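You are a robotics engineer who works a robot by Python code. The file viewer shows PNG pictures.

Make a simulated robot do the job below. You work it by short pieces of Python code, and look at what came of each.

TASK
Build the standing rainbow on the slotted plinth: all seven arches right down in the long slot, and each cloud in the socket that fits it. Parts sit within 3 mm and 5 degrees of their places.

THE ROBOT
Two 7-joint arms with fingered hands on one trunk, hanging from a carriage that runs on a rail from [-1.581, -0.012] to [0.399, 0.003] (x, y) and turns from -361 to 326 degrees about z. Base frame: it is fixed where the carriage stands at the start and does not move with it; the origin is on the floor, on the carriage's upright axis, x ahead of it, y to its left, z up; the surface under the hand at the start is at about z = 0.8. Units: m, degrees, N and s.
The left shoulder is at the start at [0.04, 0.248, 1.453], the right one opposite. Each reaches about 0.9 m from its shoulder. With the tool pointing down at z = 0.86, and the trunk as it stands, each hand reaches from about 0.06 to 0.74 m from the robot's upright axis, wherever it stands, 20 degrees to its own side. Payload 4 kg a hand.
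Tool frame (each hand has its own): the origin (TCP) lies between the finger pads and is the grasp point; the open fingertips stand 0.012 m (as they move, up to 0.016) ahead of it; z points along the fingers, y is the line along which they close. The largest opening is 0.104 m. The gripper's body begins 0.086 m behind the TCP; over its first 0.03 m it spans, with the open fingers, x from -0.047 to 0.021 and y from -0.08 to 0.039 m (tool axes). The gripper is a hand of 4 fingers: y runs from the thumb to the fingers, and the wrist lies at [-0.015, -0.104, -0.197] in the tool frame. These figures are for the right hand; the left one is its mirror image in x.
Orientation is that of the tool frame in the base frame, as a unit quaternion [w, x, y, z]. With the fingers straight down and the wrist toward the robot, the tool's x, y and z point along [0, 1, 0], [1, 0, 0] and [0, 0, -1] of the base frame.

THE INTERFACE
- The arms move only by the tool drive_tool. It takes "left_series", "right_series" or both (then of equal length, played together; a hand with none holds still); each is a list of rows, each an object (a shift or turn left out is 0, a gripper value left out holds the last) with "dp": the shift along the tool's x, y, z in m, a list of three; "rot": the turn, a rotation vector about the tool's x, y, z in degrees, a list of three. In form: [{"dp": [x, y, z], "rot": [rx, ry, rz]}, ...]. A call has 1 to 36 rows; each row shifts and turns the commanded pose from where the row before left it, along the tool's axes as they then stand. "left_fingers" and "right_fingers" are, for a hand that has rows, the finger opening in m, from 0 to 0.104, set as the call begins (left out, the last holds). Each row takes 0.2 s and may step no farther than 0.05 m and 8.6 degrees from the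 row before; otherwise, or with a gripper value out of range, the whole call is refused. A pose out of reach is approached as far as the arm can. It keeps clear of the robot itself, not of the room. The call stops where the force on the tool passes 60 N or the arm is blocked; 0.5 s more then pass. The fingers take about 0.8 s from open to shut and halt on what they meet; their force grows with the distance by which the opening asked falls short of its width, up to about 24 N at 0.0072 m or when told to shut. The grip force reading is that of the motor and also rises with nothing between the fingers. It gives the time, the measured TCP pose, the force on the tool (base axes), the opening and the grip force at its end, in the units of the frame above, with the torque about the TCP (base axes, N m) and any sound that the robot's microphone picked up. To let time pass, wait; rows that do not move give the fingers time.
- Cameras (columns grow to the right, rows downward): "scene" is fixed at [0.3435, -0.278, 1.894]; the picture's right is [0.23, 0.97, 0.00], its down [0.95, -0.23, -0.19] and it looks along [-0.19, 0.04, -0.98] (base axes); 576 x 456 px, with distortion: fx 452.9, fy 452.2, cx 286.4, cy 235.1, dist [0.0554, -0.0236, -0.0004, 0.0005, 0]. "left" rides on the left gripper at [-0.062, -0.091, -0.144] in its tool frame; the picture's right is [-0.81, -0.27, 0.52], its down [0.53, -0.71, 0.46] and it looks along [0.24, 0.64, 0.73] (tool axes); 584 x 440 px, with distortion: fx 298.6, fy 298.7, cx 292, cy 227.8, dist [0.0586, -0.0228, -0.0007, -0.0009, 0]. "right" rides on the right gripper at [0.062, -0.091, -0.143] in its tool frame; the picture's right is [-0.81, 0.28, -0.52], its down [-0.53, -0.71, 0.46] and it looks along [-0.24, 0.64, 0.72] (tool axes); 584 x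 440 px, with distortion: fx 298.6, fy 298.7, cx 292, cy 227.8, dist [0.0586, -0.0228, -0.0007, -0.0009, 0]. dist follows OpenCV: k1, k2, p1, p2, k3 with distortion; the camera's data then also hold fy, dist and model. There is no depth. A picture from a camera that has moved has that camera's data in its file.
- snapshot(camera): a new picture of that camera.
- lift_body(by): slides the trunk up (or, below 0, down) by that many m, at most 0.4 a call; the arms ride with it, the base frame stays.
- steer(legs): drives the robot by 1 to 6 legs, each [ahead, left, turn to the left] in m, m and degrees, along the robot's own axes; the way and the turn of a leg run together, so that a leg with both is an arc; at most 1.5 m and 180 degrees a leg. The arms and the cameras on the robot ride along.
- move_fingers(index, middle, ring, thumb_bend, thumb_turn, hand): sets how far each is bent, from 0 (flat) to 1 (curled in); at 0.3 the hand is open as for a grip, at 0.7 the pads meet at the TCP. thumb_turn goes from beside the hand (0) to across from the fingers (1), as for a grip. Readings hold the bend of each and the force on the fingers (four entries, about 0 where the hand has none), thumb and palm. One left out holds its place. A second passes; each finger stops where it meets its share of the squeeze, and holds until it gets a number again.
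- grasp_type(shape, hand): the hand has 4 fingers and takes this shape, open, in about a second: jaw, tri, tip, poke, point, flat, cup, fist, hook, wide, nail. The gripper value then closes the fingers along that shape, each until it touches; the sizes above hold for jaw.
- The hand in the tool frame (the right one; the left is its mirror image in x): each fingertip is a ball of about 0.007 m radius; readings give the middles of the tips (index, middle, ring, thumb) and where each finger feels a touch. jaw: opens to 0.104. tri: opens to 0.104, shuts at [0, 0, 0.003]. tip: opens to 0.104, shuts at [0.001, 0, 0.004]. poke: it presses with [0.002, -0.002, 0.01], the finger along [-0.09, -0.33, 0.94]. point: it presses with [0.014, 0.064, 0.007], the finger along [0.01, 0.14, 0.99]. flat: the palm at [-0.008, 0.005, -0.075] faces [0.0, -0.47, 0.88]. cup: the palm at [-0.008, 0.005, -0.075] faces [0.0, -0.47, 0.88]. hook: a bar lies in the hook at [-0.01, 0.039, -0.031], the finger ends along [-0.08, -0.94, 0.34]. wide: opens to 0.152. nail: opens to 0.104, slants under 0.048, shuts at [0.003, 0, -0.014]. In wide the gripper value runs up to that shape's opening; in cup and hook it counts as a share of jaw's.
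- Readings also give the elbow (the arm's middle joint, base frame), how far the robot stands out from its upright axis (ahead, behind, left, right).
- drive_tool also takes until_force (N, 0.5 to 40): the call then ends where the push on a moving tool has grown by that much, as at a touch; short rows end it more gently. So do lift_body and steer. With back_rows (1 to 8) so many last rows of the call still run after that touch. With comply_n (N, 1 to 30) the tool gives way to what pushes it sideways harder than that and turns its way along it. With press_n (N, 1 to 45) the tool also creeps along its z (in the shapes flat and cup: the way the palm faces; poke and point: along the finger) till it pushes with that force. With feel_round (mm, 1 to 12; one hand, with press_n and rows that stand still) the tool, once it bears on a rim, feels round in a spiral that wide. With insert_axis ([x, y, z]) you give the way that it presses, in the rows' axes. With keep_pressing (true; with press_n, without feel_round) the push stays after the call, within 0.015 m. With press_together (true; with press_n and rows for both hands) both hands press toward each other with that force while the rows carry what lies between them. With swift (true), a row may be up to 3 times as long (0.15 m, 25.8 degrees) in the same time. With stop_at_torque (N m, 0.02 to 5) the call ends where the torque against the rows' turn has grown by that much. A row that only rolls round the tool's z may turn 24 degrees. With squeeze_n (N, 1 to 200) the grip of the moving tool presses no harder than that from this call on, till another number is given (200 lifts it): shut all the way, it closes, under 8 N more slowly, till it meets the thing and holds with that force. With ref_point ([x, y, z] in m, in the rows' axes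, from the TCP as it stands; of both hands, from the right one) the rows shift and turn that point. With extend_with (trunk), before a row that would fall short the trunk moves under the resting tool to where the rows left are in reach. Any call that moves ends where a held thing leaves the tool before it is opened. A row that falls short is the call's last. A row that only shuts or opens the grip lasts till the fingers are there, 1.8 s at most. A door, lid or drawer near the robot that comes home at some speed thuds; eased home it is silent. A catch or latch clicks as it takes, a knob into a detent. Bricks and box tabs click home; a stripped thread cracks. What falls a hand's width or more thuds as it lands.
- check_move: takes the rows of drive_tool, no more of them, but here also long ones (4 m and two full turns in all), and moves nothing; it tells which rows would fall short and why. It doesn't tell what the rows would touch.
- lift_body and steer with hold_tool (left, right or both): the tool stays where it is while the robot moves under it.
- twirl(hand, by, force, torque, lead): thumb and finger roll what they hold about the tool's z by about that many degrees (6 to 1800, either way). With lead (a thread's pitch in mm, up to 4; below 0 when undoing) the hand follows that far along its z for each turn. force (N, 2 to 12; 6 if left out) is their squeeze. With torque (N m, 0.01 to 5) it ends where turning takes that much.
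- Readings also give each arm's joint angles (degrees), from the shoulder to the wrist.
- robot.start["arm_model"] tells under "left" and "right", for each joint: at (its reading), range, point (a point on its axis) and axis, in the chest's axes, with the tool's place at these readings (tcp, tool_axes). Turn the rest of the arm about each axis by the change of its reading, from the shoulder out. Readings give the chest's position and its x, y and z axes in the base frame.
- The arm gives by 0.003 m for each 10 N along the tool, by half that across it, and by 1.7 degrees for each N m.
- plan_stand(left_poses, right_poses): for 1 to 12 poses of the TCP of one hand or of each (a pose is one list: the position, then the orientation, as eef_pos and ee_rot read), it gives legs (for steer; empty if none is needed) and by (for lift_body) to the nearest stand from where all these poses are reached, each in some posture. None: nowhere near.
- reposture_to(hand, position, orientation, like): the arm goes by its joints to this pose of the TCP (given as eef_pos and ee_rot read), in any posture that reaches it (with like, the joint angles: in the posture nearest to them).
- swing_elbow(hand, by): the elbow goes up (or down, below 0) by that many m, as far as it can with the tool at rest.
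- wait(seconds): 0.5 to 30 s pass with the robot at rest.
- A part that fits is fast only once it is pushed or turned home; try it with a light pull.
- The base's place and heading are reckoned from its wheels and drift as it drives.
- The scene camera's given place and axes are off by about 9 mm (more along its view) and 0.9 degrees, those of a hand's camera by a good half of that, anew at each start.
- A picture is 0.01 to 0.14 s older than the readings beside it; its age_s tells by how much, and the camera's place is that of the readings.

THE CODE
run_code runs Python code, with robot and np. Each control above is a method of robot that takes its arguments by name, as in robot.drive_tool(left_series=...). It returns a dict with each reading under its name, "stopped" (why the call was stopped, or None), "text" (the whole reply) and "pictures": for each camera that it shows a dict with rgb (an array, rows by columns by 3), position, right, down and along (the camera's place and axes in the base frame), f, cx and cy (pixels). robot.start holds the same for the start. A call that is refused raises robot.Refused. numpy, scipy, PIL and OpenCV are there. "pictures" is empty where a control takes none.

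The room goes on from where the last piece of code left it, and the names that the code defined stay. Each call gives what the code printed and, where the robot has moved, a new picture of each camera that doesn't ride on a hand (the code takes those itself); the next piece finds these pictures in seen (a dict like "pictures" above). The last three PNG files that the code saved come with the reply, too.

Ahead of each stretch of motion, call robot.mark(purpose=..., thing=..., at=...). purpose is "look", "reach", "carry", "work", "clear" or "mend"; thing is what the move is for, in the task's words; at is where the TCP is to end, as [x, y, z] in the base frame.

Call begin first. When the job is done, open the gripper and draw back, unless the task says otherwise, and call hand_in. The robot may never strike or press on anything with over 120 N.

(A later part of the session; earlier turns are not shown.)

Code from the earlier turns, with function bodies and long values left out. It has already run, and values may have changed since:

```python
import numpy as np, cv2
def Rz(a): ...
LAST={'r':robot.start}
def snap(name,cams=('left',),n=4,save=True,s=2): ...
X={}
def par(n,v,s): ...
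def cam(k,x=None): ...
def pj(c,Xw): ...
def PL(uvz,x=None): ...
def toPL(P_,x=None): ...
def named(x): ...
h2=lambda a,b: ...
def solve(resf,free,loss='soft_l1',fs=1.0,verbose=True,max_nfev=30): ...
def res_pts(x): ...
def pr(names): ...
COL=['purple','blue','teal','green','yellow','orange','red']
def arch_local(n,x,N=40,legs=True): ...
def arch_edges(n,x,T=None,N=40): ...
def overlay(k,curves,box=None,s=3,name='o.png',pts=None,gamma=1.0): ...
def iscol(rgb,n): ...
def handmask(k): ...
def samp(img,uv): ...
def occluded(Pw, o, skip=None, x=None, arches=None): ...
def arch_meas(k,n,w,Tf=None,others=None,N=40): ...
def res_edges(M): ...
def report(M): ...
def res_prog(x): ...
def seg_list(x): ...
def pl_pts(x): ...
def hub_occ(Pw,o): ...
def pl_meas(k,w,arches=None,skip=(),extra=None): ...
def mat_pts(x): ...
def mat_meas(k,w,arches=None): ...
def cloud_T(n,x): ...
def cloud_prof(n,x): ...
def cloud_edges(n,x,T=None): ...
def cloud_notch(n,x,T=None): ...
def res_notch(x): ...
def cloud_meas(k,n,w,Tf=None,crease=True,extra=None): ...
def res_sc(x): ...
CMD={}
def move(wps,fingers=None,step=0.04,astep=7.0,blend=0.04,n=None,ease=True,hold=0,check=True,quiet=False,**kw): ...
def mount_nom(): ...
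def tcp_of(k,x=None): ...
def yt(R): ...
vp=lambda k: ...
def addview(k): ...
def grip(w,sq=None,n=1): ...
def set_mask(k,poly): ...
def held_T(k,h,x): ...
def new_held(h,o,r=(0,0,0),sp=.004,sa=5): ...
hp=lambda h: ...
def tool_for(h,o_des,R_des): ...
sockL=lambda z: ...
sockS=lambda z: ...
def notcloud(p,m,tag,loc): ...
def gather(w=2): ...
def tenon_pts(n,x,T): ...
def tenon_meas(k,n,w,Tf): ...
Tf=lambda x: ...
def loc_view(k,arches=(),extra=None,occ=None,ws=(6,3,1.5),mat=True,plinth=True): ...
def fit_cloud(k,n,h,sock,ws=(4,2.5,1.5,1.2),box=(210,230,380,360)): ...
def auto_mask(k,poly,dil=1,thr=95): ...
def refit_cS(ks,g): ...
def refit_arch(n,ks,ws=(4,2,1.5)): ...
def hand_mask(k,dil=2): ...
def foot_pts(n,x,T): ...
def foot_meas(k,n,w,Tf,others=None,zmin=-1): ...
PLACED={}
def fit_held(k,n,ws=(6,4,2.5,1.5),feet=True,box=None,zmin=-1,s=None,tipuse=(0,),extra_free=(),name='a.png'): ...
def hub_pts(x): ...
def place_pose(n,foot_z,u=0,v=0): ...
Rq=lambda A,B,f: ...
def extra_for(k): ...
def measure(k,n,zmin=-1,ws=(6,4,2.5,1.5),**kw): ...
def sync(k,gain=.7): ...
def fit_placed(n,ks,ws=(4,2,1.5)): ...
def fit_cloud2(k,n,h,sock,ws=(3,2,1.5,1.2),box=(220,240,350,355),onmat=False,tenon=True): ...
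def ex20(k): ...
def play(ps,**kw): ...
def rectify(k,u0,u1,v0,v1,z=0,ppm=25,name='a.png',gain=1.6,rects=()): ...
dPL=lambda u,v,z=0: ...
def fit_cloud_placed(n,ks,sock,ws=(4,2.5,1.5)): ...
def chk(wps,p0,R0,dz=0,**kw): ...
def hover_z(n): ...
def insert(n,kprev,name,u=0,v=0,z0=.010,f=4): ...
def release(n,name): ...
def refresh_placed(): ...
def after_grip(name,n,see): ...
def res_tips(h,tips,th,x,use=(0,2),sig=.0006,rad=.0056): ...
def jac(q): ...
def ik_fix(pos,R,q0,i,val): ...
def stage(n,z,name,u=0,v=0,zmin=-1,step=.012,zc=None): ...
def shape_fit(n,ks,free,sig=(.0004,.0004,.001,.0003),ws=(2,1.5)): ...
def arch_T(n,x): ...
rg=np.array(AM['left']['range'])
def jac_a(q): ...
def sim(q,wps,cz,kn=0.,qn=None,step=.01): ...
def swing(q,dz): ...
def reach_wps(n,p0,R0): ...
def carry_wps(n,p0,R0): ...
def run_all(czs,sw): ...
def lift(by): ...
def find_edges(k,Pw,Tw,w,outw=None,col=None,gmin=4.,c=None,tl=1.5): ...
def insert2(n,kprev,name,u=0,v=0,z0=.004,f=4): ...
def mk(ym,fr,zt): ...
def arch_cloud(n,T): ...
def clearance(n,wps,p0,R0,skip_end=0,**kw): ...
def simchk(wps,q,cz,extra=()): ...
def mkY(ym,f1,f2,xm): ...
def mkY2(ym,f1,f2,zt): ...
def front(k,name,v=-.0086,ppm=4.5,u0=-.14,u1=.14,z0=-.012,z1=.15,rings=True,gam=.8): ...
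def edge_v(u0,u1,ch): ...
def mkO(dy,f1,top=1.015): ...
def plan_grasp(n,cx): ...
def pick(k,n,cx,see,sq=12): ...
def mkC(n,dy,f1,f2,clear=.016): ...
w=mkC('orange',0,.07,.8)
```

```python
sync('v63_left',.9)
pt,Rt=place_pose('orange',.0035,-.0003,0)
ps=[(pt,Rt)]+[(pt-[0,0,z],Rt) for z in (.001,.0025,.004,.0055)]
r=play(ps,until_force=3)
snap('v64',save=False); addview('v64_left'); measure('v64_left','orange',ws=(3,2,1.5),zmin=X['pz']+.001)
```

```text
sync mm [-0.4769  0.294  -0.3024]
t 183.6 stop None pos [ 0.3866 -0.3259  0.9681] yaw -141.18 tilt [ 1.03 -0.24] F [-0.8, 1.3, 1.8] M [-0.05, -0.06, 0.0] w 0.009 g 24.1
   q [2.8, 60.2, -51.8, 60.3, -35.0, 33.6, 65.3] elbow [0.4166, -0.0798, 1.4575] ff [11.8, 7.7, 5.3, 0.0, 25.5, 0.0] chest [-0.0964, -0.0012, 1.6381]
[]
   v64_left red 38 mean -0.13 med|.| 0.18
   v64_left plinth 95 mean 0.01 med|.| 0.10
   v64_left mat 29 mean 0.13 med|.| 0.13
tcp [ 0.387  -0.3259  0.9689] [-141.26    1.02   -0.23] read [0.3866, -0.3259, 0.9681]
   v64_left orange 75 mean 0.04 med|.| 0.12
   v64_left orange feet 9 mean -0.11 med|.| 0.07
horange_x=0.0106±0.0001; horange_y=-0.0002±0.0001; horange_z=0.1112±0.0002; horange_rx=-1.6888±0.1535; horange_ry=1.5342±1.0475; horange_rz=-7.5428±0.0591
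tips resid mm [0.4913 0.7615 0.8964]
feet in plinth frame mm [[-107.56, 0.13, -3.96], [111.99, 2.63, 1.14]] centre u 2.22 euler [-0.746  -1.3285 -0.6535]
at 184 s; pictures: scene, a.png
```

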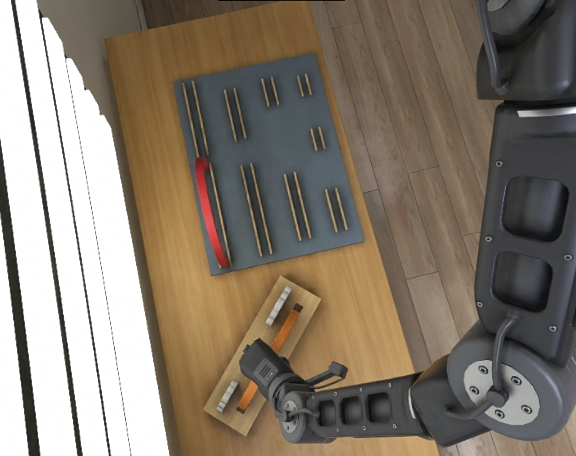

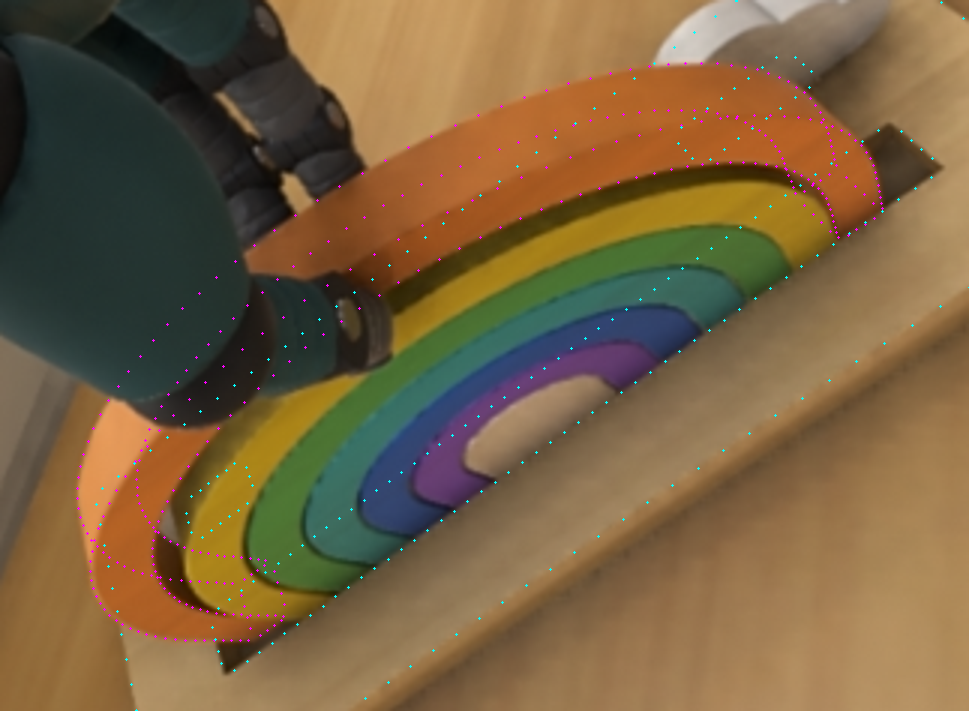

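```python
foot=PL([-.1076,0,0])[0]
p,R=CMD['p'].copy(),CMD['R'].copy()
ps=[]
for f in (.4,.8,1,1):
    Q=Rz(1.0*f); pp=foot+Q@(p-foot)+dPL(0,-.0004*f,0)+np.array([0,0,.0006*min(1,2.5*f)])
    ps.append((pp,Q@R))
print(toPL(p)*1e3,toPL(ps[-1][0])*1e3)
r=play(ps,until_force=5)
snap('v65',save=False); addview('v65_left'); measure('v65_left','orange',ws=(3,2,1.5),zmin=X['pz']+.001)
```

```text
[ -8.0926   2.0204 137.0824] [ -8.0725  -0.1165 137.6824]
t 184.6 stop None pos [ 0.3879 -0.3259  0.9681] yaw -140.16 tilt [ 1.29 -0.22] F [0.5, -0.5, 0.8] M [-0.06, 0.01, 0.0] w 0.009 g 24.1
   q [2.5, 60.3, -51.7, 60.6, -34.6, 32.7, 65.9] elbow [0.4202, -0.0792, 1.4597] ff [11.7, 7.6, 5.3, 0.0, 24.5, 0.0] chest [-0.0963, -0.0012, 1.6381]
[]
   v65_left red 35 mean -0.13 med|.| 0.20
   v65_left plinth 94 mean -0.00 med|.| 0.09
   v65_left mat 29 mean 0.09 med|.| 0.11
tcp [ 0.3882 -0.3255  0.9687] [-140.1     1.25   -0.14] read [0.3879, -0.3259, 0.9681]
   v65_left orange 76 mean 0.01 med|.| 0.15
   v65_left orange feet 8 mean -0.02 med|.| 0.04
horange_x=0.0086±0.0001; horange_y=0.0005±0.0002; horange_z=0.1114±0.0002; horange_rx=-1.9946±0.1593; horange_ry=0.3875±1.1048; horange_rz=-7.1029±0.0583
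tips resid mm [0.5827 0.7796 0.8695]
feet in plinth frame mm [[-109.43, 0.22, -2.42], [110.2, -0.04, -1.34]] centre u 0.38 euler [-0.7599 -0.2804  0.0675]
at 185 s; pictures: scene, a.png
```

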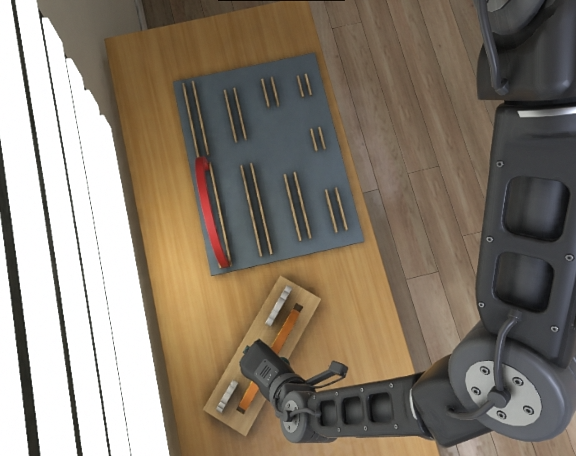

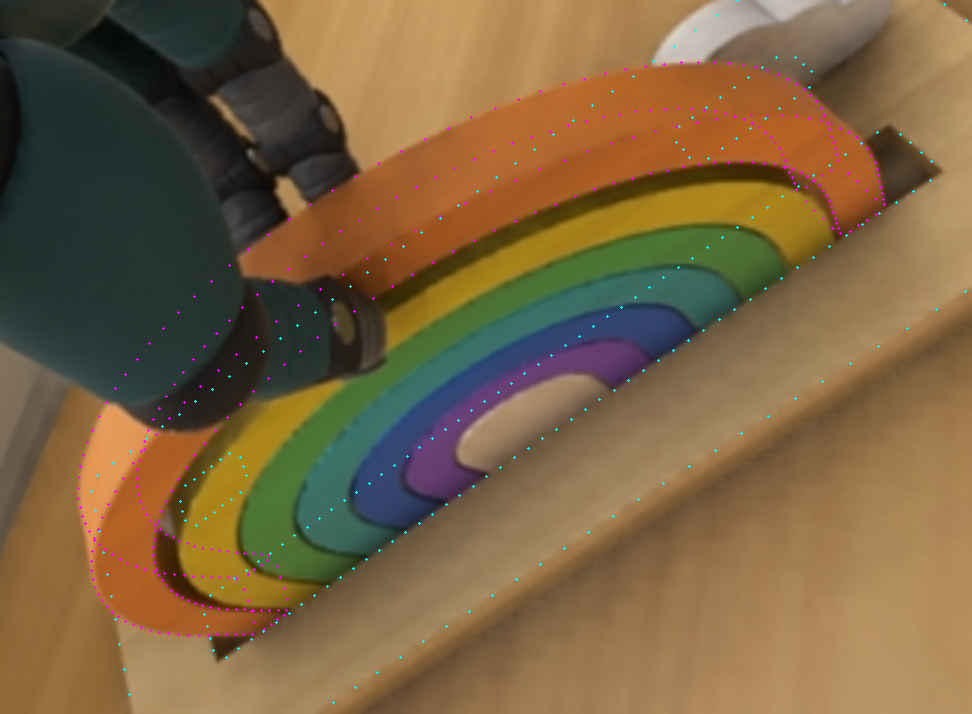

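```python
def crown(k,n):
    o,R=held_T(k,'h'+n,X); Rc=(X[n+'_Ro']+X[n+'_Ri'])/2
    return toPL(o+R@np.array([0,0,Rc]))*1e3, toPL(o)*1e3
for k in ('v62_left','v63_left','v64_left','v65_left'): print(k,toPL(tcp_of(k)[0])*1e3)
print(crown('v65_left','orange'))
print('CMD',toPL(CMD['p'])*1e3,yt(CMD['R']))
for n in PLACED:
    o,R=PLACED[n]; Rc=(X[n+'_Ro']+X[n+'_Ri'])/2; print(n,toPL(o+R@np.array([0,0,Rc]))*1e3)
front('v65_left','c.png')
```

```text
v62_left [ -7.7885  -0.1202 172.2843]
v63_left [ -8.2082   2.109  143.7269]
v64_left [ -8.822    1.6984 137.4838]
v65_left [ -8.2272   0.5885 137.2321]
(array([ -0.293 ,  -1.7354, 135.5514]), array([ 0.2458, -0.2805, 25.815 ]))
CMD [ -8.0725  -0.1165 137.6824] [-139.88    1.08   -0.17]
purple [-0.482  -0.1075 47.5276]
blue [ 0.3016  0.1588 63.0998]
teal [ 0.9992 -0.0671 78.9696]
green [ 0.4883 -0.0001 94.8247]
yellow [ -0.6108  -0.5369 110.8941]
at 185 s; pictures: c.png
```

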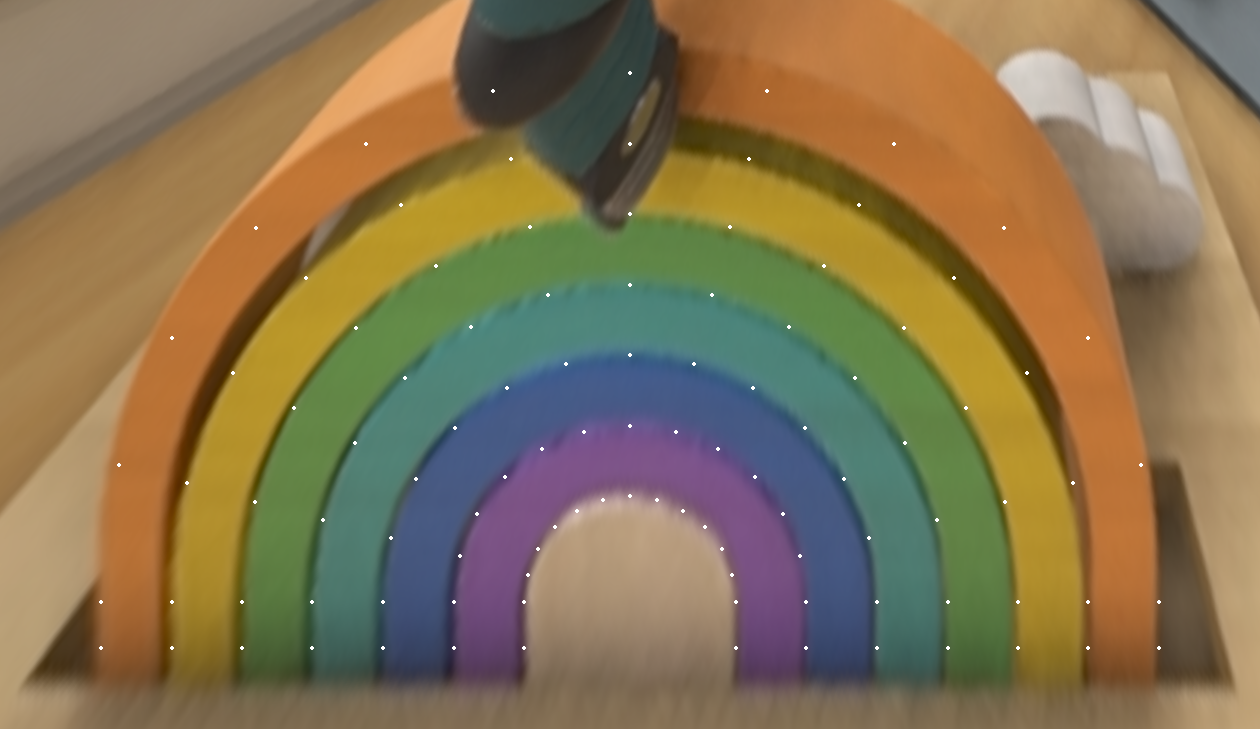

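```python
p,R=CMD['p'].copy(),CMD['R'].copy()
zs=[.002,.004,.006,.008,.0095,.011,.0125,.014]
ps=[(p+dPL(0,.0018*min(1,z/.006),0)-[0,0,z],R) for z in zs]
r=play(ps,until_force=4)
snap('v66',save=False); addview('v66_left'); measure('v66_left','orange',ws=(3,2,1.5),zmin=X['pz']+.002)
print(crown('v66_left','orange'))
front('v66_left','c.png')
```

```text
t 186.6 stop stopped in row 8 (left hand): the force on the tool changed by as much as was asked; the commanded pose now lies on the row's line, as far along as the tool got pos [ 0.388  -0.3276  0.9592] yaw -140.06 tilt [ 1.29 -0.22] F [-0.2, 0.8, 0.0] M [0.03, 0.0, -0.01] w 0.0091 g 24.3
   q [3.6, 58.3, -52.0, 57.6, -35.2, 33.7, 65.2] elbow [0.4134, -0.0835, 1.4489] ff [12.5, 7.7, 4.9, 0.0, 25.3, 0.1] chest [-0.0963, -0.0012, 1.638]
[]
   v66_left red 31 mean -0.09 med|.| 0.18
   v66_left plinth 97 mean -0.01 med|.| 0.10
   v66_left mat 29 mean 0.10 med|.| 0.15
tcp [ 0.3878 -0.3275  0.9595] [-140.13    1.3    -0.2 ] read [0.388, -0.3276, 0.9592]
   v66_left orange 61 mean -0.06 med|.| 0.09
   v66_left orange feet 5 mean 0.11 med|.| 0.12
horange_x=0.0077±0.0001; horange_y=-0.0003±0.0002; horange_z=0.1123±0.0002; horange_rx=-1.2645±0.2114; horange_ry=-0.1903±1.8619; horange_rz=-7.1807±0.0823
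tips resid mm [0.0742 0.2959 0.338 ]
feet in plinth frame mm [[-109.57, 0.65, -11.36], [110.06, 0.18, -12.52]] centre u 0.24 euler [0.0678 0.303  0.1234]
(array([  0.9689,   0.5783, 125.5065]), array([ 0.3883,  0.4497, 15.7608]))
at 187 s; pictures: scene, a.png, c.png
```

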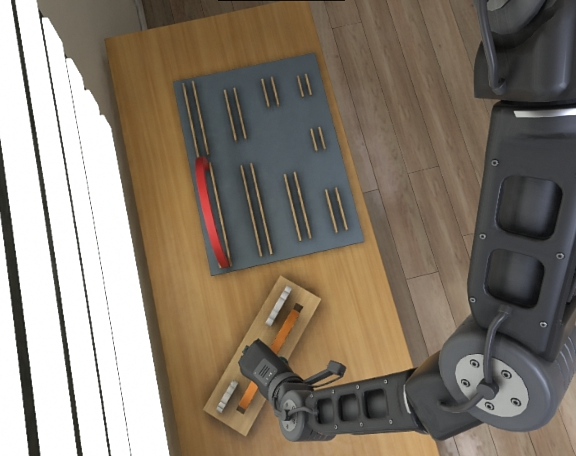

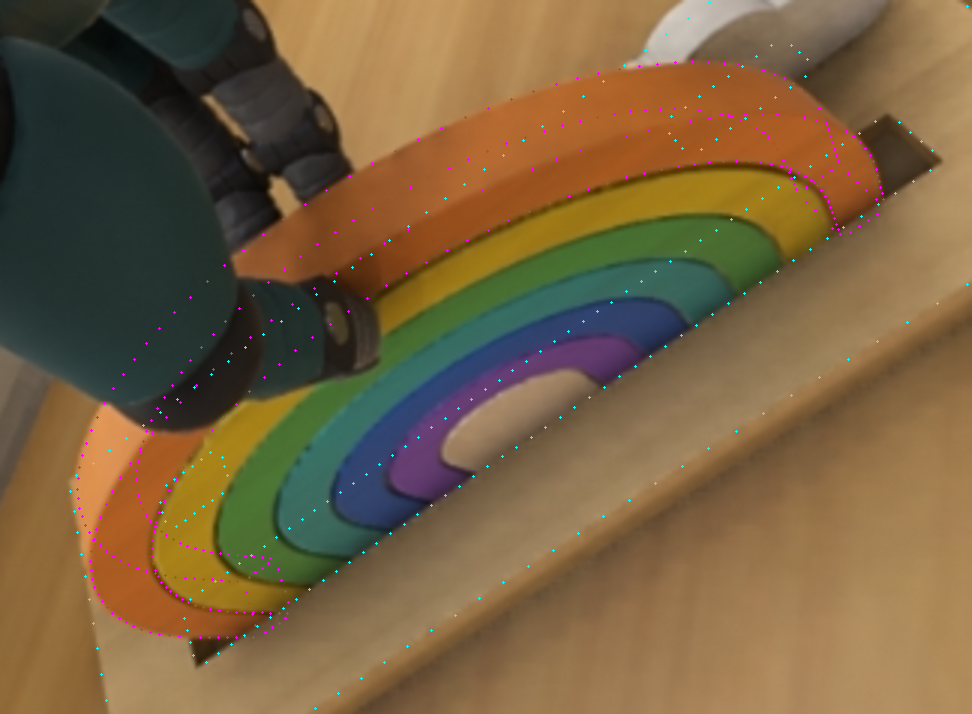

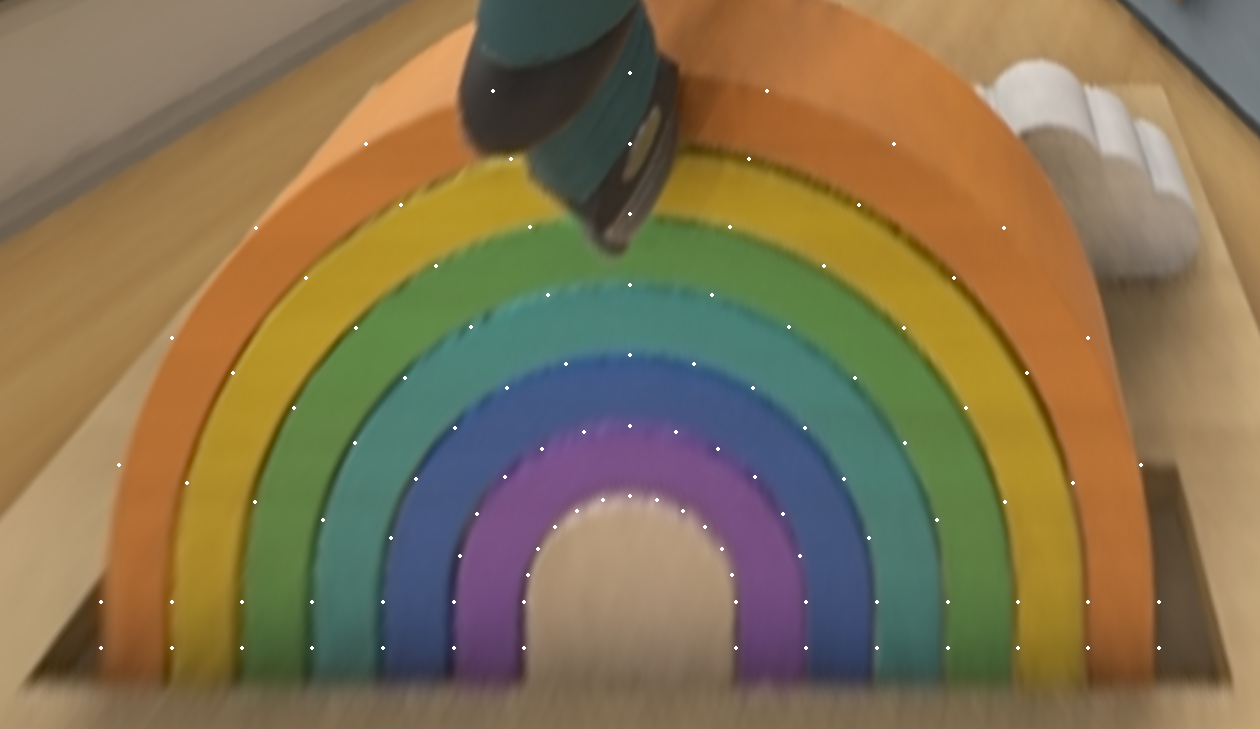

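```python
release('orange','v67')
front('v67_left','c.png')
g,Rg=plan_grasp('red',.007)
p0,R0=CMD['p'].copy(),CMD['R'].copy()
```

```text
t 188.2 stop None pos [ 0.3879 -0.3276  0.9593] yaw -139.95 tilt [ 1.18 -0.17] F [-0.3, -0.3, -0.7] M [0.0, 0.0, -0.04] w 0.0501 g 0.0
   q [3.6, 58.3, -52.0, 57.6, -35.1, 33.7, 65.2] elbow [0.4134, -0.0835, 1.4489] ff [0.1, 0.0, 0.0, 0.0, 0.0, 0.1] chest [-0.0963, -0.0012, 1.6381]
   tips [[-0.0065, 0.0324, 0.0042], [0.0121, 0.0324, 0.0041], [0.0279, 0.0318, 0.0], [-0.0001, -0.0321, 0.0029]] []
   v67_left red 31 mean -0.08 med|.| 0.15
   v67_left plinth 98 mean -0.00 med|.| 0.08
   v67_left mat 29 mean 0.06 med|.| 0.11
tcp [ 0.3877 -0.3275  0.9596] [-140.08    1.25   -0.19] read [0.3879, -0.3276, 0.9593]
   v67_left orange 53 mean -0.07 med|.| 0.16
qorange_u=0.0003±0.0001; qorange_v=0.0004±0.0003; qorange_z=0.0155±0.0002; qorange_rx=-0.0363±0.1980; qorange_ry=0.0016±2.0000; qorange_rz=0.2504±0.0886
sync mm [-0.2841  0.1328  0.418 ]
red tips off band middle mm [-2.1 -1.2 -1.5  3. ] [ 0.0293 -0.3907  0.9609] [-96.49   0.     0.  ]
at 188 s; pictures: scene, c.png
```

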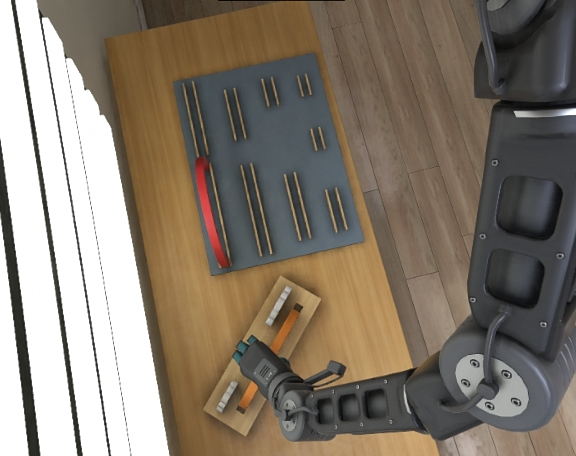

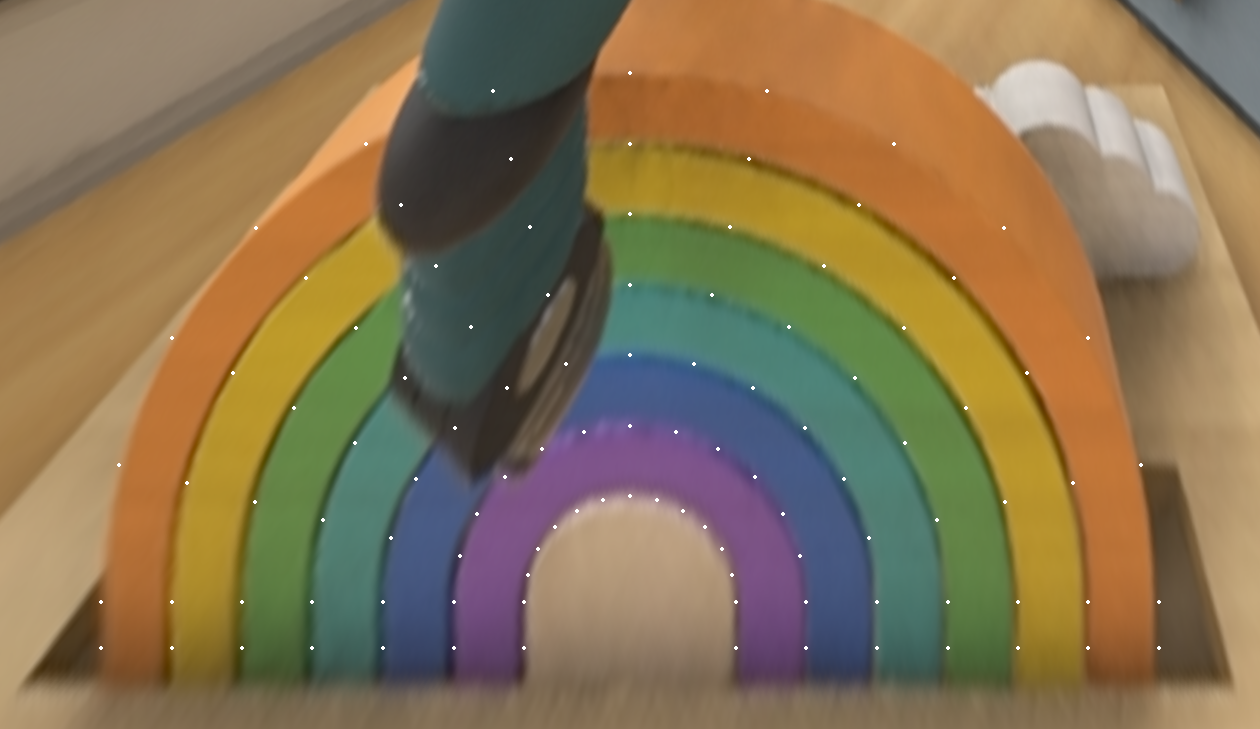

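```python
q0=LAST['r']['left_joints'] if 'left_joints' in LAST['r'] else None
print([k for k in LAST['r']])
q0=[3.6, 58.3, -52.0, 57.6, -35.1, 33.7, 65.2]
pS,RS=CMD['p'].copy(),CMD['R'].copy()
for dy,f1 in [(0,.3),(0,.6),(0,.9),(.05,.3),(.05,.6),(.05,.9)]:
    p0,R0=pS,RS
    w=mkO(dy,f1,top=1.028)
    print('reach',dy,f1,chk(w,p0,R0,step=.036,blend=.03))
    simchk(w,q0,1.638,extra=[(g,Rg)])
    p0,R0=g,Rg
    for c in [(0,.07,.8),(.04,.3,1)]:
        wc=mkC('red',*c); print('   + carry',c)
        Q=sim(q0,w+[(g,Rg)]+wc,1.638,.003,step=.012); print('      ',Q[-1].round(0),'maxJ2 %.0f J1 %.0f..%.0f maxJ4 %.0f'%(Q[:,1].max(),Q[:,0].min(),Q[:,0].max(),Q[:,3].max()))
p0,R0=pS,RS
```

```text
['stopped', 'text', 'time_s', 'left_eef_pos', 'left_ee_rot', 'left_force', 'left_mean force', 'left_moment', 'left_gripper_width', 'left_grasp_force', 'left_shape', 'left_bend', 'left_finger forces', 'left_fingertips', 'left_joint angles', 'left_elbow', 'right_eef_pos', 'right_ee_rot', 'right_force', 'right_mean force', 'right_moment', 'right_gripper_width', 'right_grasp_force', 'right_shape', 'right_bend', 'right_finger forces', 'right_fingertips', 'right_joint angles', 'right_elbow', "left joints allow a turn about the tool's z of", 'trunk travel left (down, up)', 'robot x, y, heading', 'stands out', 'chest position', 'chest axes', 'pictures']
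reach 0 0.3 every row is in reach
   0 [  36.   34. -102.   83.  -12.  -48.  104.] maxJ2 72 J1 1..41 maxJ4 103 J5 -43..-7 J7 67..104
   0.003 [ 27.  34. -90.  83. -14. -47.  95.] maxJ2 72 J1 1..37 maxJ4 103 J5 -40..-9 J7 67..98
   0.01 [ 12.  32. -68.  83. -17. -44.  78.] maxJ2 72 J1 2..30 maxJ4 103 J5 -35..-10 J7 66..91
   + carry (0, 0.07, 0.8)
       [  42.   85. -101.   89.  171.  -23. -121.] maxJ2 91 J1 1..51 maxJ4 122
   + carry (0.04, 0.3, 1)
       [  42.   85. -101.   89.  171.  -23. -121.] maxJ2 91 J1 1..47 maxJ4 125
reach 0 0.6 every row is in reach
   0 [ 21.  34. -82.  83. -15. -46.  89.] maxJ2 72 J1 -0..23 maxJ4 103 J5 -35..-10 J7 67..91
   0.003 [ 14.  32. -71.  83. -16. -44.  81.] maxJ2 72 J1 0..16 maxJ4 103 J5 -35..-10 J7 67..88
   0.01 [  3.  27. -54.  83. -18. -41.  66.] maxJ2 72 J1 1..9 maxJ4 103 J5 -34..-8 J7 66..81
   + carry (0, 0.07, 0.8)
       [  25.   85.  -82.   89.  167.  -24. -117.] maxJ2 91 J1 0..30 maxJ4 122
   + carry (0.04, 0.3, 1)
       [  26.   85.  -83.   89.  167.  -24. -118.] maxJ2 91 J1 0..28 maxJ4 125
reach 0 0.9 every row is in reach
   0 [ 12.  32. -69.  83. -16. -44.  79.] maxJ2 71 J1 -2..13 maxJ4 103 J5 -35..-10 J7 67..89
   0.003 [  6.  30. -60.  83. -17. -42.  72.] maxJ2 71 J1 -2..7 maxJ4 103 J5 -35..-9 J7 67..85
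   0.01 [ -2.  24. -45.  83. -18. -39.  58.] maxJ2 71 J1 -9..3 maxJ4 103 J5 -34..-6 J7 57..76
   + carry (0, 0.07, 0.8)
       [  15.   85.  -71.   89.  164.  -24. -115.] maxJ2 91 J1 -2..19 maxJ4 122
   + carry (0.04, 0.3, 1)
       [  16.   85.  -73.   89.  165.  -24. -116.] maxJ2 91 J1 -2..17 maxJ4 125
reach 0.05 0.3 every row is in reach
   0 [ 22.  34. -82.  83. -15. -46.  89.] maxJ2 73 J1 -1..23 maxJ4 106 J5 -35..-10 J7 67..89
   0.003 [ 15.  33. -72.  83. -16. -44.  82.] maxJ2 73 J1 -1..17 maxJ4 106 J5 -35..-11 J7 67..86
   0.01 [  4.  28. -56.  83. -18. -41.  68.] maxJ2 73 J1 0..10 maxJ4 106 J5 -34..-12 J7 66..80
   + carry (0, 0.07, 0.8)
       [  26.   85.  -83.   89.  167.  -24. -118.] maxJ2 91 J1 -1..32 maxJ4 122
   + carry (0.04, 0.3, 1)
       [  26.   85.  -84.   89.  167.  -24. -118.] maxJ2 91 J1 -1..29 maxJ4 125
reach 0.05 0.6 every row is in reach
   0 [ 10.  31. -65.  83. -17. -43.  76.] maxJ2 72 J1 -5..10 maxJ4 106 J5 -35..-12 J7 67..83
   0.003 [  5.  29. -58.  83. -18. -42.  70.] maxJ2 72 J1 -6..5 maxJ4 106 J5 -35..-12 J7 67..80
   0.01 [ -3.  23. -45.  83. -18. -39.  58.] maxJ2 72 J1 -10..3 maxJ4 106 J5 -34..-9 J7 57..74
   + carry (0, 0.07, 0.8)
       [  13.   85.  -69.   89.  164.  -24. -115.] maxJ2 91 J1 -6..17 maxJ4 122
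   + carry (0.04, 0.3, 1)
       [  14.   85.  -71.   89.  164.  -24. -115.] maxJ2 91 J1 -6..16 maxJ4 125
reach 0.05 0.9 every row is in reach
   0 [  5.  29. -57.  83. -18. -42.  69.] maxJ2 71 J1 -15..5 maxJ4 106 J5 -35..-12 J7 66..84
   0.003 [  1.  26. -50.  83. -18. -40.  63.] maxJ2 71 J1 -18..3 maxJ4 106 J5 -35..-12 J7 61..80
   0.01 [ -6.  20. -39.  83. -18. -38.  52.] maxJ2 71 J1 -23..3 maxJ4 106 J5 -34..-8 J7 50..72
   + carry (0, 0.07, 0.8)
       [   6.   85.  -62.   89.  162.  -24. -114.] maxJ2 91 J1 -18..10 maxJ4 122
   + carry (0.04, 0.3, 1)
       [   8.   85.  -65.   89.  162.  -24. -114.] maxJ2 91 J1 -18..9 maxJ4 125
at 188 s; pictures: scene
```

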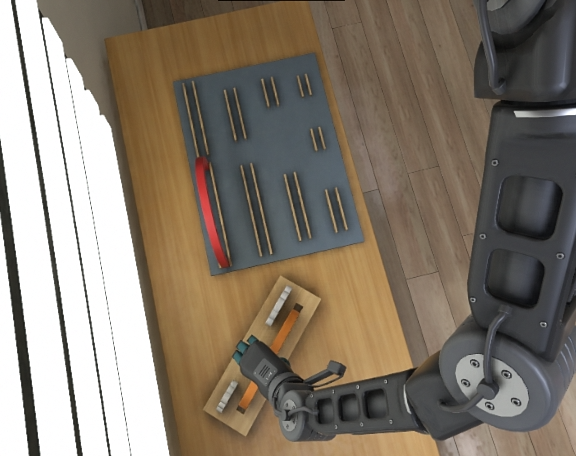

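```python
print(rg)
def mkC2(n,zf,vv,f1,dy=0,uu=0,zend=.07):
    pt,Rt=place_pose(n,zend); ph=place_pose(n,zf)[0]; pv=place_pose(n,zf,uu,vv)[0]
    mid=np.r_[p0[:2]+.4*(pv-p0)[:2]+[0,dy],ph[2]-.01]
    return [(p0+[0,0,.06],R0),(mid,Rq(R0,Rt,f1)),(pv,Rt),(ph,Rt),(pt,Rt)]
for (dy,f1) in [(0,.6),(.05,.6),(0,.9),(.05,.9)]:
    p0,R0=pS,RS; w=mkO(dy,f1,top=1.028)
    p0,R0=g,Rg
    for c in [(.095,.07,.3),(.095,.07,.6),(.095,.07,.9),(.095,.07,.6,.04)]:
        wc=mkC2('red',*c)
        out=[]
        for kn in (0,.003,.01):
            Q=sim(q0,w+[(g,Rg)]+wc,1.638,kn,step=.012); out.append('%s J2 %.0f J4 %.0f J5 %.0f..%.0f'%(Q[-1].round(0),Q[:,1].max(),Q[:,3].max(),Q[:,4].min(),Q[:,4].max()))
        print((dy,f1),c); print('   '+'\n   '.join(out))
print(clearance('red',mkC2('red',.095,.07,.6),g,Rg,blend=.03))
p0,R0=pS,RS
```

```text
[[ -66.  170.]
 [ -23.  147.]
 [-147.  147.]
 [   2.  144.]
 [-164.  164.]
 [-115.  115.]
 [-172.  172.]]
(0, 0.6) (0.095, 0.07, 0.3)
   [  62.   77. -129.   82.   16.   25.   40.] J2 81 J4 108 J5 -35..16
   [  73.   74. -145.   82.   28.   26.   32.] J2 77 J4 108 J5 -35..38
   [  77.   73. -150.   82.   33.   27.   28.] J2 76 J4 108 J5 -34..97
(0, 0.6) (0.095, 0.07, 0.6)
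   [  65.   77. -133.   82.   19.   25.   38.] J2 80 J4 106 J5 -35..19
   [  75.   73. -148.   82.   31.   27.   30.] J2 76 J4 106 J5 -35..42
   [  -7.   76.  -46.   82.  150.  -27. -109.] J2 81 J4 106 J5 -34..154
(0, 0.6) (0.095, 0.07, 0.9)
   [  69.   76. -138.   82.   23.   26.   35.] J2 79 J4 104 J5 -35..23
   [  78.   72. -152.   82.   35.   28.   27.] J2 74 J4 104 J5 -35..48
   [ -11.   75.  -40.   82.  146.  -27. -106.] J2 80 J4 104 J5 -34..150
(0, 0.6) (0.095, 0.07, 0.6, 0.04)
   [  59.   78. -126.   82.   14.   25.   41.] J2 81 J4 110 J5 -35..14
   [  70.   75. -141.   82.   25.   26.   34.] J2 78 J4 110 J5 -35..32
   [  77.   72. -151.   82.   34.   28.   28.] J2 77 J4 110 J5 -34..70
(0.05, 0.6) (0.095, 0.07, 0.3)
   [  76.   73. -148.   82.   32.   27.   29.] J2 76 J4 108 J5 -35..39
   [  81.   70. -157.   82.   40.   29.   24.] J2 76 J4 108 J5 -35..61
   [ -12.   75.  -39.   82.  145.  -28. -105.] J2 80 J4 108 J5 -34..149
(0.05, 0.6) (0.095, 0.07, 0.6)
   [  78.   72. -152.   82.   35.   28.   27.] J2 75 J4 106 J5 -35..43
   [  83.   68. -161.   82.   45.   30.   21.] J2 74 J4 106 J5 -35..69
   [ -13.   75.  -38.   82.  145.  -28. -105.] J2 80 J4 106 J5 -34..149
(0.05, 0.6) (0.095, 0.07, 0.9)
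   [  80.   70. -156.   82.   40.   29.   24.] J2 73 J4 106 J5 -35..48
   [  85.   66. -166.   82.   51.   32.   18.] J2 72 J4 106 J5 -35..80
   [ -16.   74.  -33.   82.  141.  -29. -103.] J2 79 J4 106 J5 -34..145
(0.05, 0.6) (0.095, 0.07, 0.6, 0.04)
   [  73.   74. -144.   82.   28.   26.   32.] J2 77 J4 110 J5 -35..33
   [  78.   72. -153.   82.   36.   28.   26.] J2 76 J4 110 J5 -35..52
   [ -17.   73.  -31.   82.  139.  -29. -102.] J2 79 J4 110 J5 -34..144
(0, 0.9) (0.095, 0.07, 0.3)
   [  73.   74. -144.   82.   28.   26.   32.] J2 77 J4 108 J5 -35..34
   [  80.   71. -155.   82.   38.   29.   25.] J2 76 J4 108 J5 -35..57
   [ -12.   75.  -39.   82.  145.  -28. -105.] J2 80 J4 108 J5 -34..149
(0, 0.9) (0.095, 0.07, 0.6)
   [  75.   73. -148.   82.   31.   27.   30.] J2 76 J4 106 J5 -35..37
   [  81.   69. -158.   82.   42.   29.   23.] J2 74 J4 106 J5 -35..63
   [ -12.   75.  -38.   82.  145.  -28. -105.] J2 80 J4 106 J5 -34..149
(0, 0.9) (0.095, 0.07, 0.9)
   [  78.   72. -152.   82.   35.   28.   27.] J2 75 J4 104 J5 -35..41
   [  84.   67. -163.   82.   47.   31.   20.] J2 71 J4 104 J5 -35..72
   [ -16.   74.  -33.   82.  141.  -29. -103.] J2 79 J4 104 J5 -34..146
(0, 0.9) (0.095, 0.07, 0.6, 0.04)
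   [  70.   75. -140.   82.   24.   26.   34.] J2 79 J4 110 J5 -35..27
   [  77.   72. -151.   82.   34.   28.   28.] J2 76 J4 110 J5 -35..48
   [-21.  71. -26.  82. 134. -30. -99.] J2 80 J4 110 J5 -34..139
(0.05, 0.9) (0.095, 0.07, 0.3)
   [  81.   70. -157.   82.   41.   29.   23.] J2 76 J4 108 J5 -35..54
   [  83.   68. -162.   82.   46.   30.   21.] J2 76 J4 108 J5 -35..67
   [ -15.   74.  -35.   82.  143.  -28. -104.] J2 79 J4 108 J5 -34..147
(0.05, 0.9) (0.095, 0.07, 0.6)
   [  83.   68. -161.   82.   45.   30.   21.] J2 74 J4 106 J5 -35..60
   [  26.   80.  -86.   82.  172.  -25. -124.] J2 83 J4 106 J5 -35..172
   [ -16.   73.  -32.   82.  140.  -29. -102.] J2 79 J4 106 J5 -34..145
(0.05, 0.9) (0.095, 0.07, 0.9)
   [  85.   66. -166.   82.   51.   32.   18.] J2 71 J4 106 J5 -35..66
   [   3.   78.  -59.   82.  158.  -26. -114.] J2 82 J4 106 J5 -35..159
   [ -19.   72.  -28.   82.  137.  -30. -100.] J2 78 J4 106 J5 -34..142
(0.05, 0.9) (0.095, 0.07, 0.6, 0.04)
   [  79.   72. -153.   82.   36.   28.   26.] J2 76 J4 110 J5 -35..46
   [  82.   69. -159.   82.   43.   30.   22.] J2 76 J4 110 J5 -35..66
   [ -13.   75.  -38.   82.  145.  -28. -105.] J2 80 J4 110 J5 -34..149
({'red': (0, 2), 'tealP': (59, 82), 'greenP': (44, 82), 'yellowP': (28, 82), 'orangeP': (14, 82), 'cB': (32, 82), 'cS': (42, 82)}, 83)
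at 188 s; pictures: none, as the robot has not moved
```

```python
import time, itertools
# calibrate on the orange carry
p0=np.array([0.0399,-0.2921,0.9453]); R0=Rz(-96.55+96.49)@Rg
wo=[(np.array([0.0399,-0.2921,1.0153]),R0),(np.array([0.1374,-0.3017,1.103]),Rz(-3)@R0),(np.array([0.3012,-0.3179,1.105]),Rz(-34.5)@R0),(np.array([0.3883,-0.3265,1.099]),Rz(-43.1)@R0),(np.array([0.3883,-0.3265,1.062]),Rz(-43.1)@R0)]
for kn in (0,.003,.01,.03):
    Q=sim([-4.4,33.9,-61.2,89.8,-30.6,-43.3,82.3],wo,1.638,kn,step=.012); print(kn,Q[-1].round(0), 'J5 range',Q[:,4].min().round(),Q[:,4].max().round())
print('actual [-6.8,78.3,-46.8,82.7,-24.9,27.0,67.8]')
def mkC3(n,zf,y1,f1,y2,f2,zend=.08):
    pt,Rt=place_pose(n,zend); ph=place_pose(n,zf)[0]
    return [(p0+[0,0,.06],R0),(np.array([.13,y1,ph[2]-.012]),Rq(R0,Rt,f1)),(np.array([.29,y2,ph[2]]),Rq(R0,Rt,f2)),(ph,Rt),(pt,Rt)]
t0=time.time()
p0,R0=pS,RS; w=mkO(0,.7,top=1.028)
qs={kn:sim(q0,w+[(g,Rg)],1.638,kn,step=.012)[-1] for kn in (0,.003,.01)}
p0,R0=g,Rg; res=[]
for y1,f1,y2,f2 in itertools.product((-.37,-.33,-.29),(0,.3),(-.36,-.33,-.30),(.6,1)):
    wc=mkC3('red',.115,y1,f1,y2,f2); L=[];E=[]
    for kn in (0,.01):
        Q=sim(qs[kn],wc,1.638,kn,step=.015); L.append(np.abs(np.diff(Q,axis=0)).sum()); E.append(Q[-1].round(0))
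    res.append((max(L),(y1,f1,y2,f2),E))
for a in sorted(res,key=lambda a:a[0])[:14]: print(round(a[0]),a[1],a[2])
print(time.time()-t0)
p0,R0=pS,RS
```

```text
0 [ 35.  80. -96.  83.  -4.  25.  54.] J5 range -29.0 1.0
0.003 [  39.   80. -101.   83.   -2.   25.   52.] J5 range -29.0 6.0
0.01 [  42.   80. -105.   83.   -0.   25.   51.] J5 range -29.0 13.0
0.03 [ 37.  80. -98.  83.  -3.  25.  53.] J5 range -30.0 29.0
actual [-6.8,78.3,-46.8,82.7,-24.9,27.0,67.8]
548 (-0.33, 0.3, -0.33, 0.6) [array([ -0.,  80., -54.,  84., -23.,  25.,  68.]), array([  51.,   81., -114.,   84.,    4.,   24.,   49.])]
557 (-0.37, 0.3, -0.33, 0.6) [array([  4.,  80., -59.,  84., -21.,  25.,  66.]), array([  56.,   80., -120.,   84.,    7.,   24.,   47.])]
564 (-0.29, 0.3, -0.33, 0.6) [array([ -4.,  79., -50.,  84., -26.,  26.,  69.]), array([  49.,   81., -112.,   84.,    3.,   24.,   50.])]
575 (-0.33, 0, -0.33, 0.6) [array([ -1.,  79., -54.,  84., -23.,  25.,  68.]), array([  50.,   81., -113.,   84.,    3.,   24.,   49.])]
579 (-0.37, 0, -0.33, 0.6) [array([  3.,  80., -58.,  84., -21.,  25.,  66.]), array([  56.,   80., -120.,   84.,    7.,   24.,   47.])]
595 (-0.29, 0, -0.33, 0.6) [array([ -4.,  79., -50.,  84., -25.,  26.,  69.]), array([  49.,   81., -111.,   84.,    2.,   24.,   50.])]
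635 (-0.29, 0, -0.3, 1) [array([ 13.,  81., -71.,  84., -15.,  25.,  62.]), array([  55.,   80., -119.,   84.,    6.,   24.,   47.])]
652 (-0.33, 0, -0.3, 0.6) [array([  14.,   81.,  -72.,   84., -195.,  -25.,  242.]), array([-10.,  78., -42.,  84., -31.,  27.,  73.])]
654 (-0.29, 0.3, -0.3, 0.6) [array([  14.,   81.,  -71.,   84., -195.,  -25.,  242.]), array([-12.,  77., -40.,  84., -32.,  27.,  74.])]
659 (-0.33, 0.3, -0.3, 0.6) [array([  14.,   81.,  -72.,   84., -195.,  -25.,  242.]), array([-10.,  78., -42.,  84., -31.,  27.,  73.])]
659 (-0.29, 0, -0.3, 0.6) [array([  13.,   81.,  -70.,   84., -195.,  -25.,  242.]), array([-12.,  77., -40.,  84., -32.,  27.,  74.])]
662 (-0.29, 0.3, -0.3, 1) [array([ 27.,  81., -87.,  84.,  -8.,  24.,  58.]), array([  68.,   78., -135.,   84.,   16.,   25.,   40.])]
672 (-0.37, 0, -0.3, 0.6) [array([  15.,   81.,  -73.,   84., -194.,  -25.,  242.]), array([ -9.,  78., -44.,  84., -29.,  26.,  72.])]
683 (-0.33, 0, -0.3, 1) [array([ 34.,  81., -94.,  84.,  -5.,  24.,  55.]), array([  68.,   78., -135.,   84.,   16.,   25.,   40.])]
7.206971883773804
at 188 s; pictures: none, as the robot has not moved
```

```python
p0,R0=CMD['p'].copy(),CMD['R'].copy()
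w=mkO(0,.7,top=1.028)
robot.mark(purpose='reach',thing='red arch',at=g.tolist())
r=move(w,fingers=.05,step=.036,blend=.03,hold=1)
snap('v68'); addview('v68_left')
```

```text
t 191.8 stop None pos [ 0.0289 -0.3924  0.9981] yaw -96.31 tilt [-0.14 -0.45] F [0.3, 0.7, -0.6] M [-0.02, -0.01, 0.0] w 0.0501 g 0.1
   q [19.4, 37.5, -77.3, 91.9, -11.9, -49.3, 83.4] elbow [0.3237, -0.1472, 1.3793] ff [0.0, 0.1, 0.0, 0.1, 0.0, 0.0] chest [-0.0964, -0.0012, 1.6384]
   rows 17 err mm [-0.4 -1.7  1.2] ["left joints allow a turn about the tool's z of: [340.0, -150.0]"]
at 192 s; pictures: scene, v68_left.png
```

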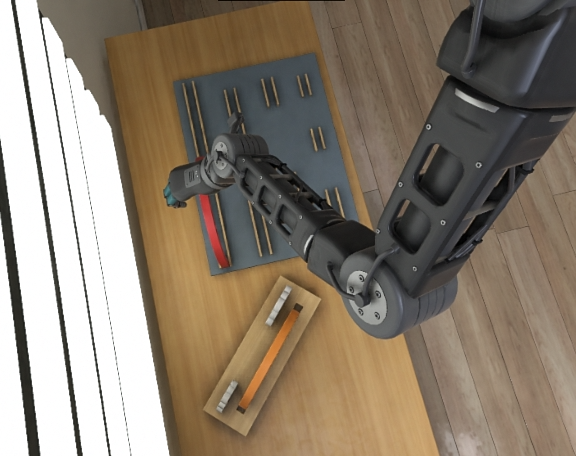

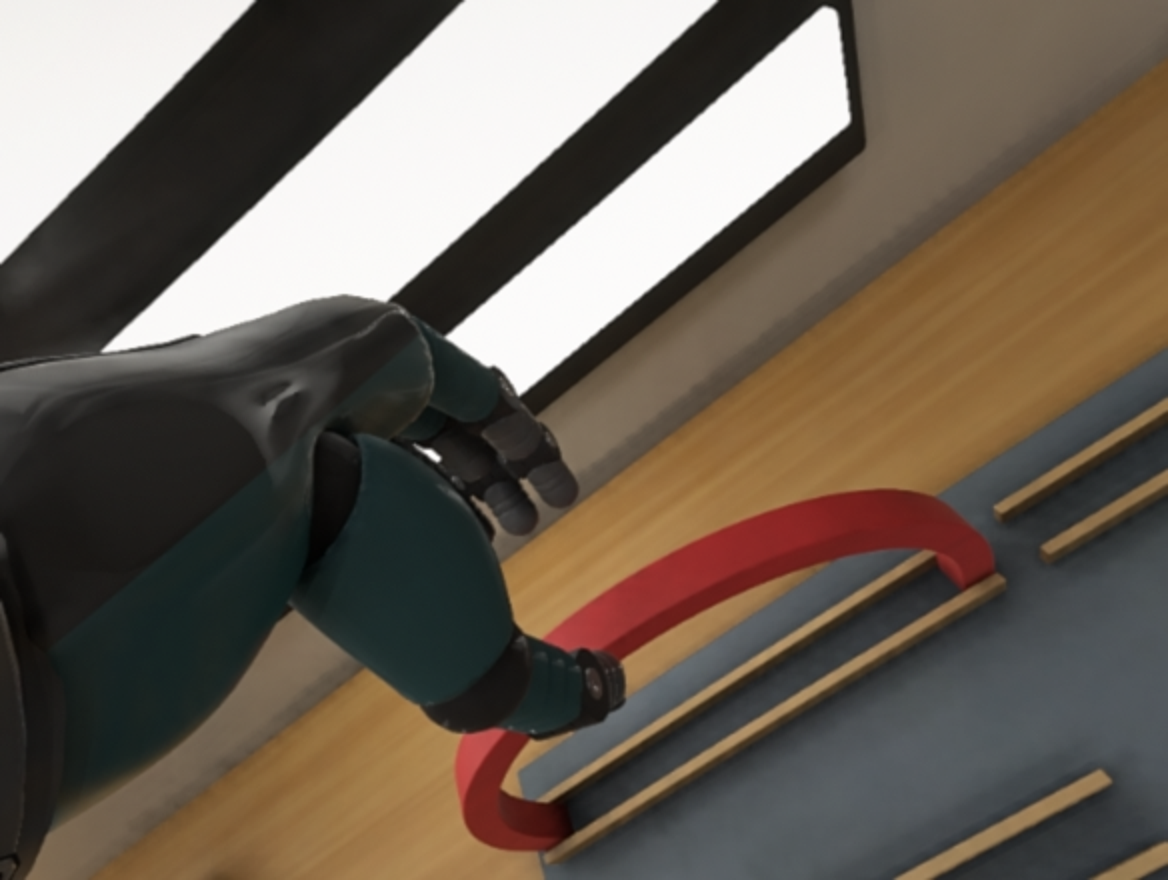

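```python
hand_mask('v68_left')
loc_view('v68_left',('red',),plinth=False)
M=arch_meas('v68_left','red',2); print(len(M['m']),np.median(np.abs(res_edges([M])(X)*M['sig'])))
print(tcp_of('v68_left')[0],g)
```

```text
v68_left red 52 mean -0.05 med|.| 0.15
   v68_left mat 17 mean -0.02 med|.| 0.10
tcp [ 0.029  -0.3928  0.9971] [-96.28   0.05  -0.41] read [0.0289, -0.3924, 0.9981]
53 0.13099559396328583
[ 0.029  -0.3928  0.9971] [ 0.0293 -0.3907  0.9609]
at 192 s; pictures: none, as the robot has not moved
```

```python
r=pick('v68_left','red',.007,('red',),sq=200)
if r is not None:
    after_grip('v69','red',())
```

```text
v68_left red 52 mean -0.05 med|.| 0.15
   v68_left mat 17 mean -0.02 med|.| 0.10
tcp [ 0.029  -0.3928  0.9971] [-96.28   0.05  -0.41] read [0.0289, -0.3924, 0.9981]
   v68_left red 53 mean -0.07 med|.| 0.07
   v1_right red 14 mean -0.15 med|.| 0.13
   v6_scene red 68 mean 0.43 med|.| 0.38
red shift [ 0.0001 -0.0005  0.0327 -0.2474]
fit in this view 53 0.07312623411234877
sync mm [-0.2046 -1.6468 -0.0843]
red tips off band middle mm [-2.1 -1.2 -1.5  3. ] [ 0.0294 -0.3911  0.9609] [-96.45   0.     0.  ]
t 193.2 stop None pos [ 0.0296 -0.3911  0.9627] yaw -96.31 tilt [-0.34  0.13] F [0.8, -0.1, 0.2] M [-0.01, 0.05, -0.03] w 0.0501 g 0.2
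   q [17.9, 33.6, -77.0, 83.8, -15.7, -45.3, 85.5] elbow [0.3019, -0.144, 1.3698] ff [0.0, 0.1, 0.1, 0.1, 0.0, 0.0] chest [-0.0964, -0.0012, 1.6384]
   rows 5 err mm [0.2 0.  1.8] ["left joints allow a turn about the tool's z of: [340.0, -150.0]"]
t 195.9 stop None pos [ 0.0307 -0.3906  0.9615] yaw -96.19 tilt [-0.34  0.13] F [0.2, 0.6, 1.0] M [0.07, -0.04, 0.12] w 0.0091 g 23.7
   q [17.9, 33.6, -77.0, 83.8, -15.7, -45.4, 85.5] elbow [0.3019, -0.144, 1.3698] ff [16.8, 4.6, 2.5, 0.1, 24.3, 0.1] chest [-0.0962, -0.0012, 1.6384]
   tips [[-0.0108, 0.0095, 0.0035], [0.0114, 0.0082, 0.0021], [0.0283, 0.0071, -0.0004], [-0.0039, -0.0169, 0.0027]] []
   v69_left mat 18 mean -0.01 med|.| 0.06
tcp [ 0.0302 -0.3909  0.962 ] [-96.29  -0.16   0.13] read [0.0307, -0.3906, 0.9615]
   v69_left red 90 mean -0.05 med|.| 0.10
hred_x=0.0031±0.0001; hred_y=-0.0033±0.0002; hred_z=0.1278±0.0002; hred_rx=-0.0482±0.1851; hred_ry=0.0051±2.9967; hred_rz=-5.3280±0.0519
tips resid mm [0.0524 0.4365 0.6746]
feet in plinth frame mm [[-317.22, 372.6, -25.22], [-131.03, 204.36, -24.7]] centre u -224.12 euler [-0.2171 -0.118  42.1014]
[ 0.0339 -0.3883  0.8342] [-0.2171 -0.118  -0.9615]
at 196 s; pictures: scene, a.png
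```

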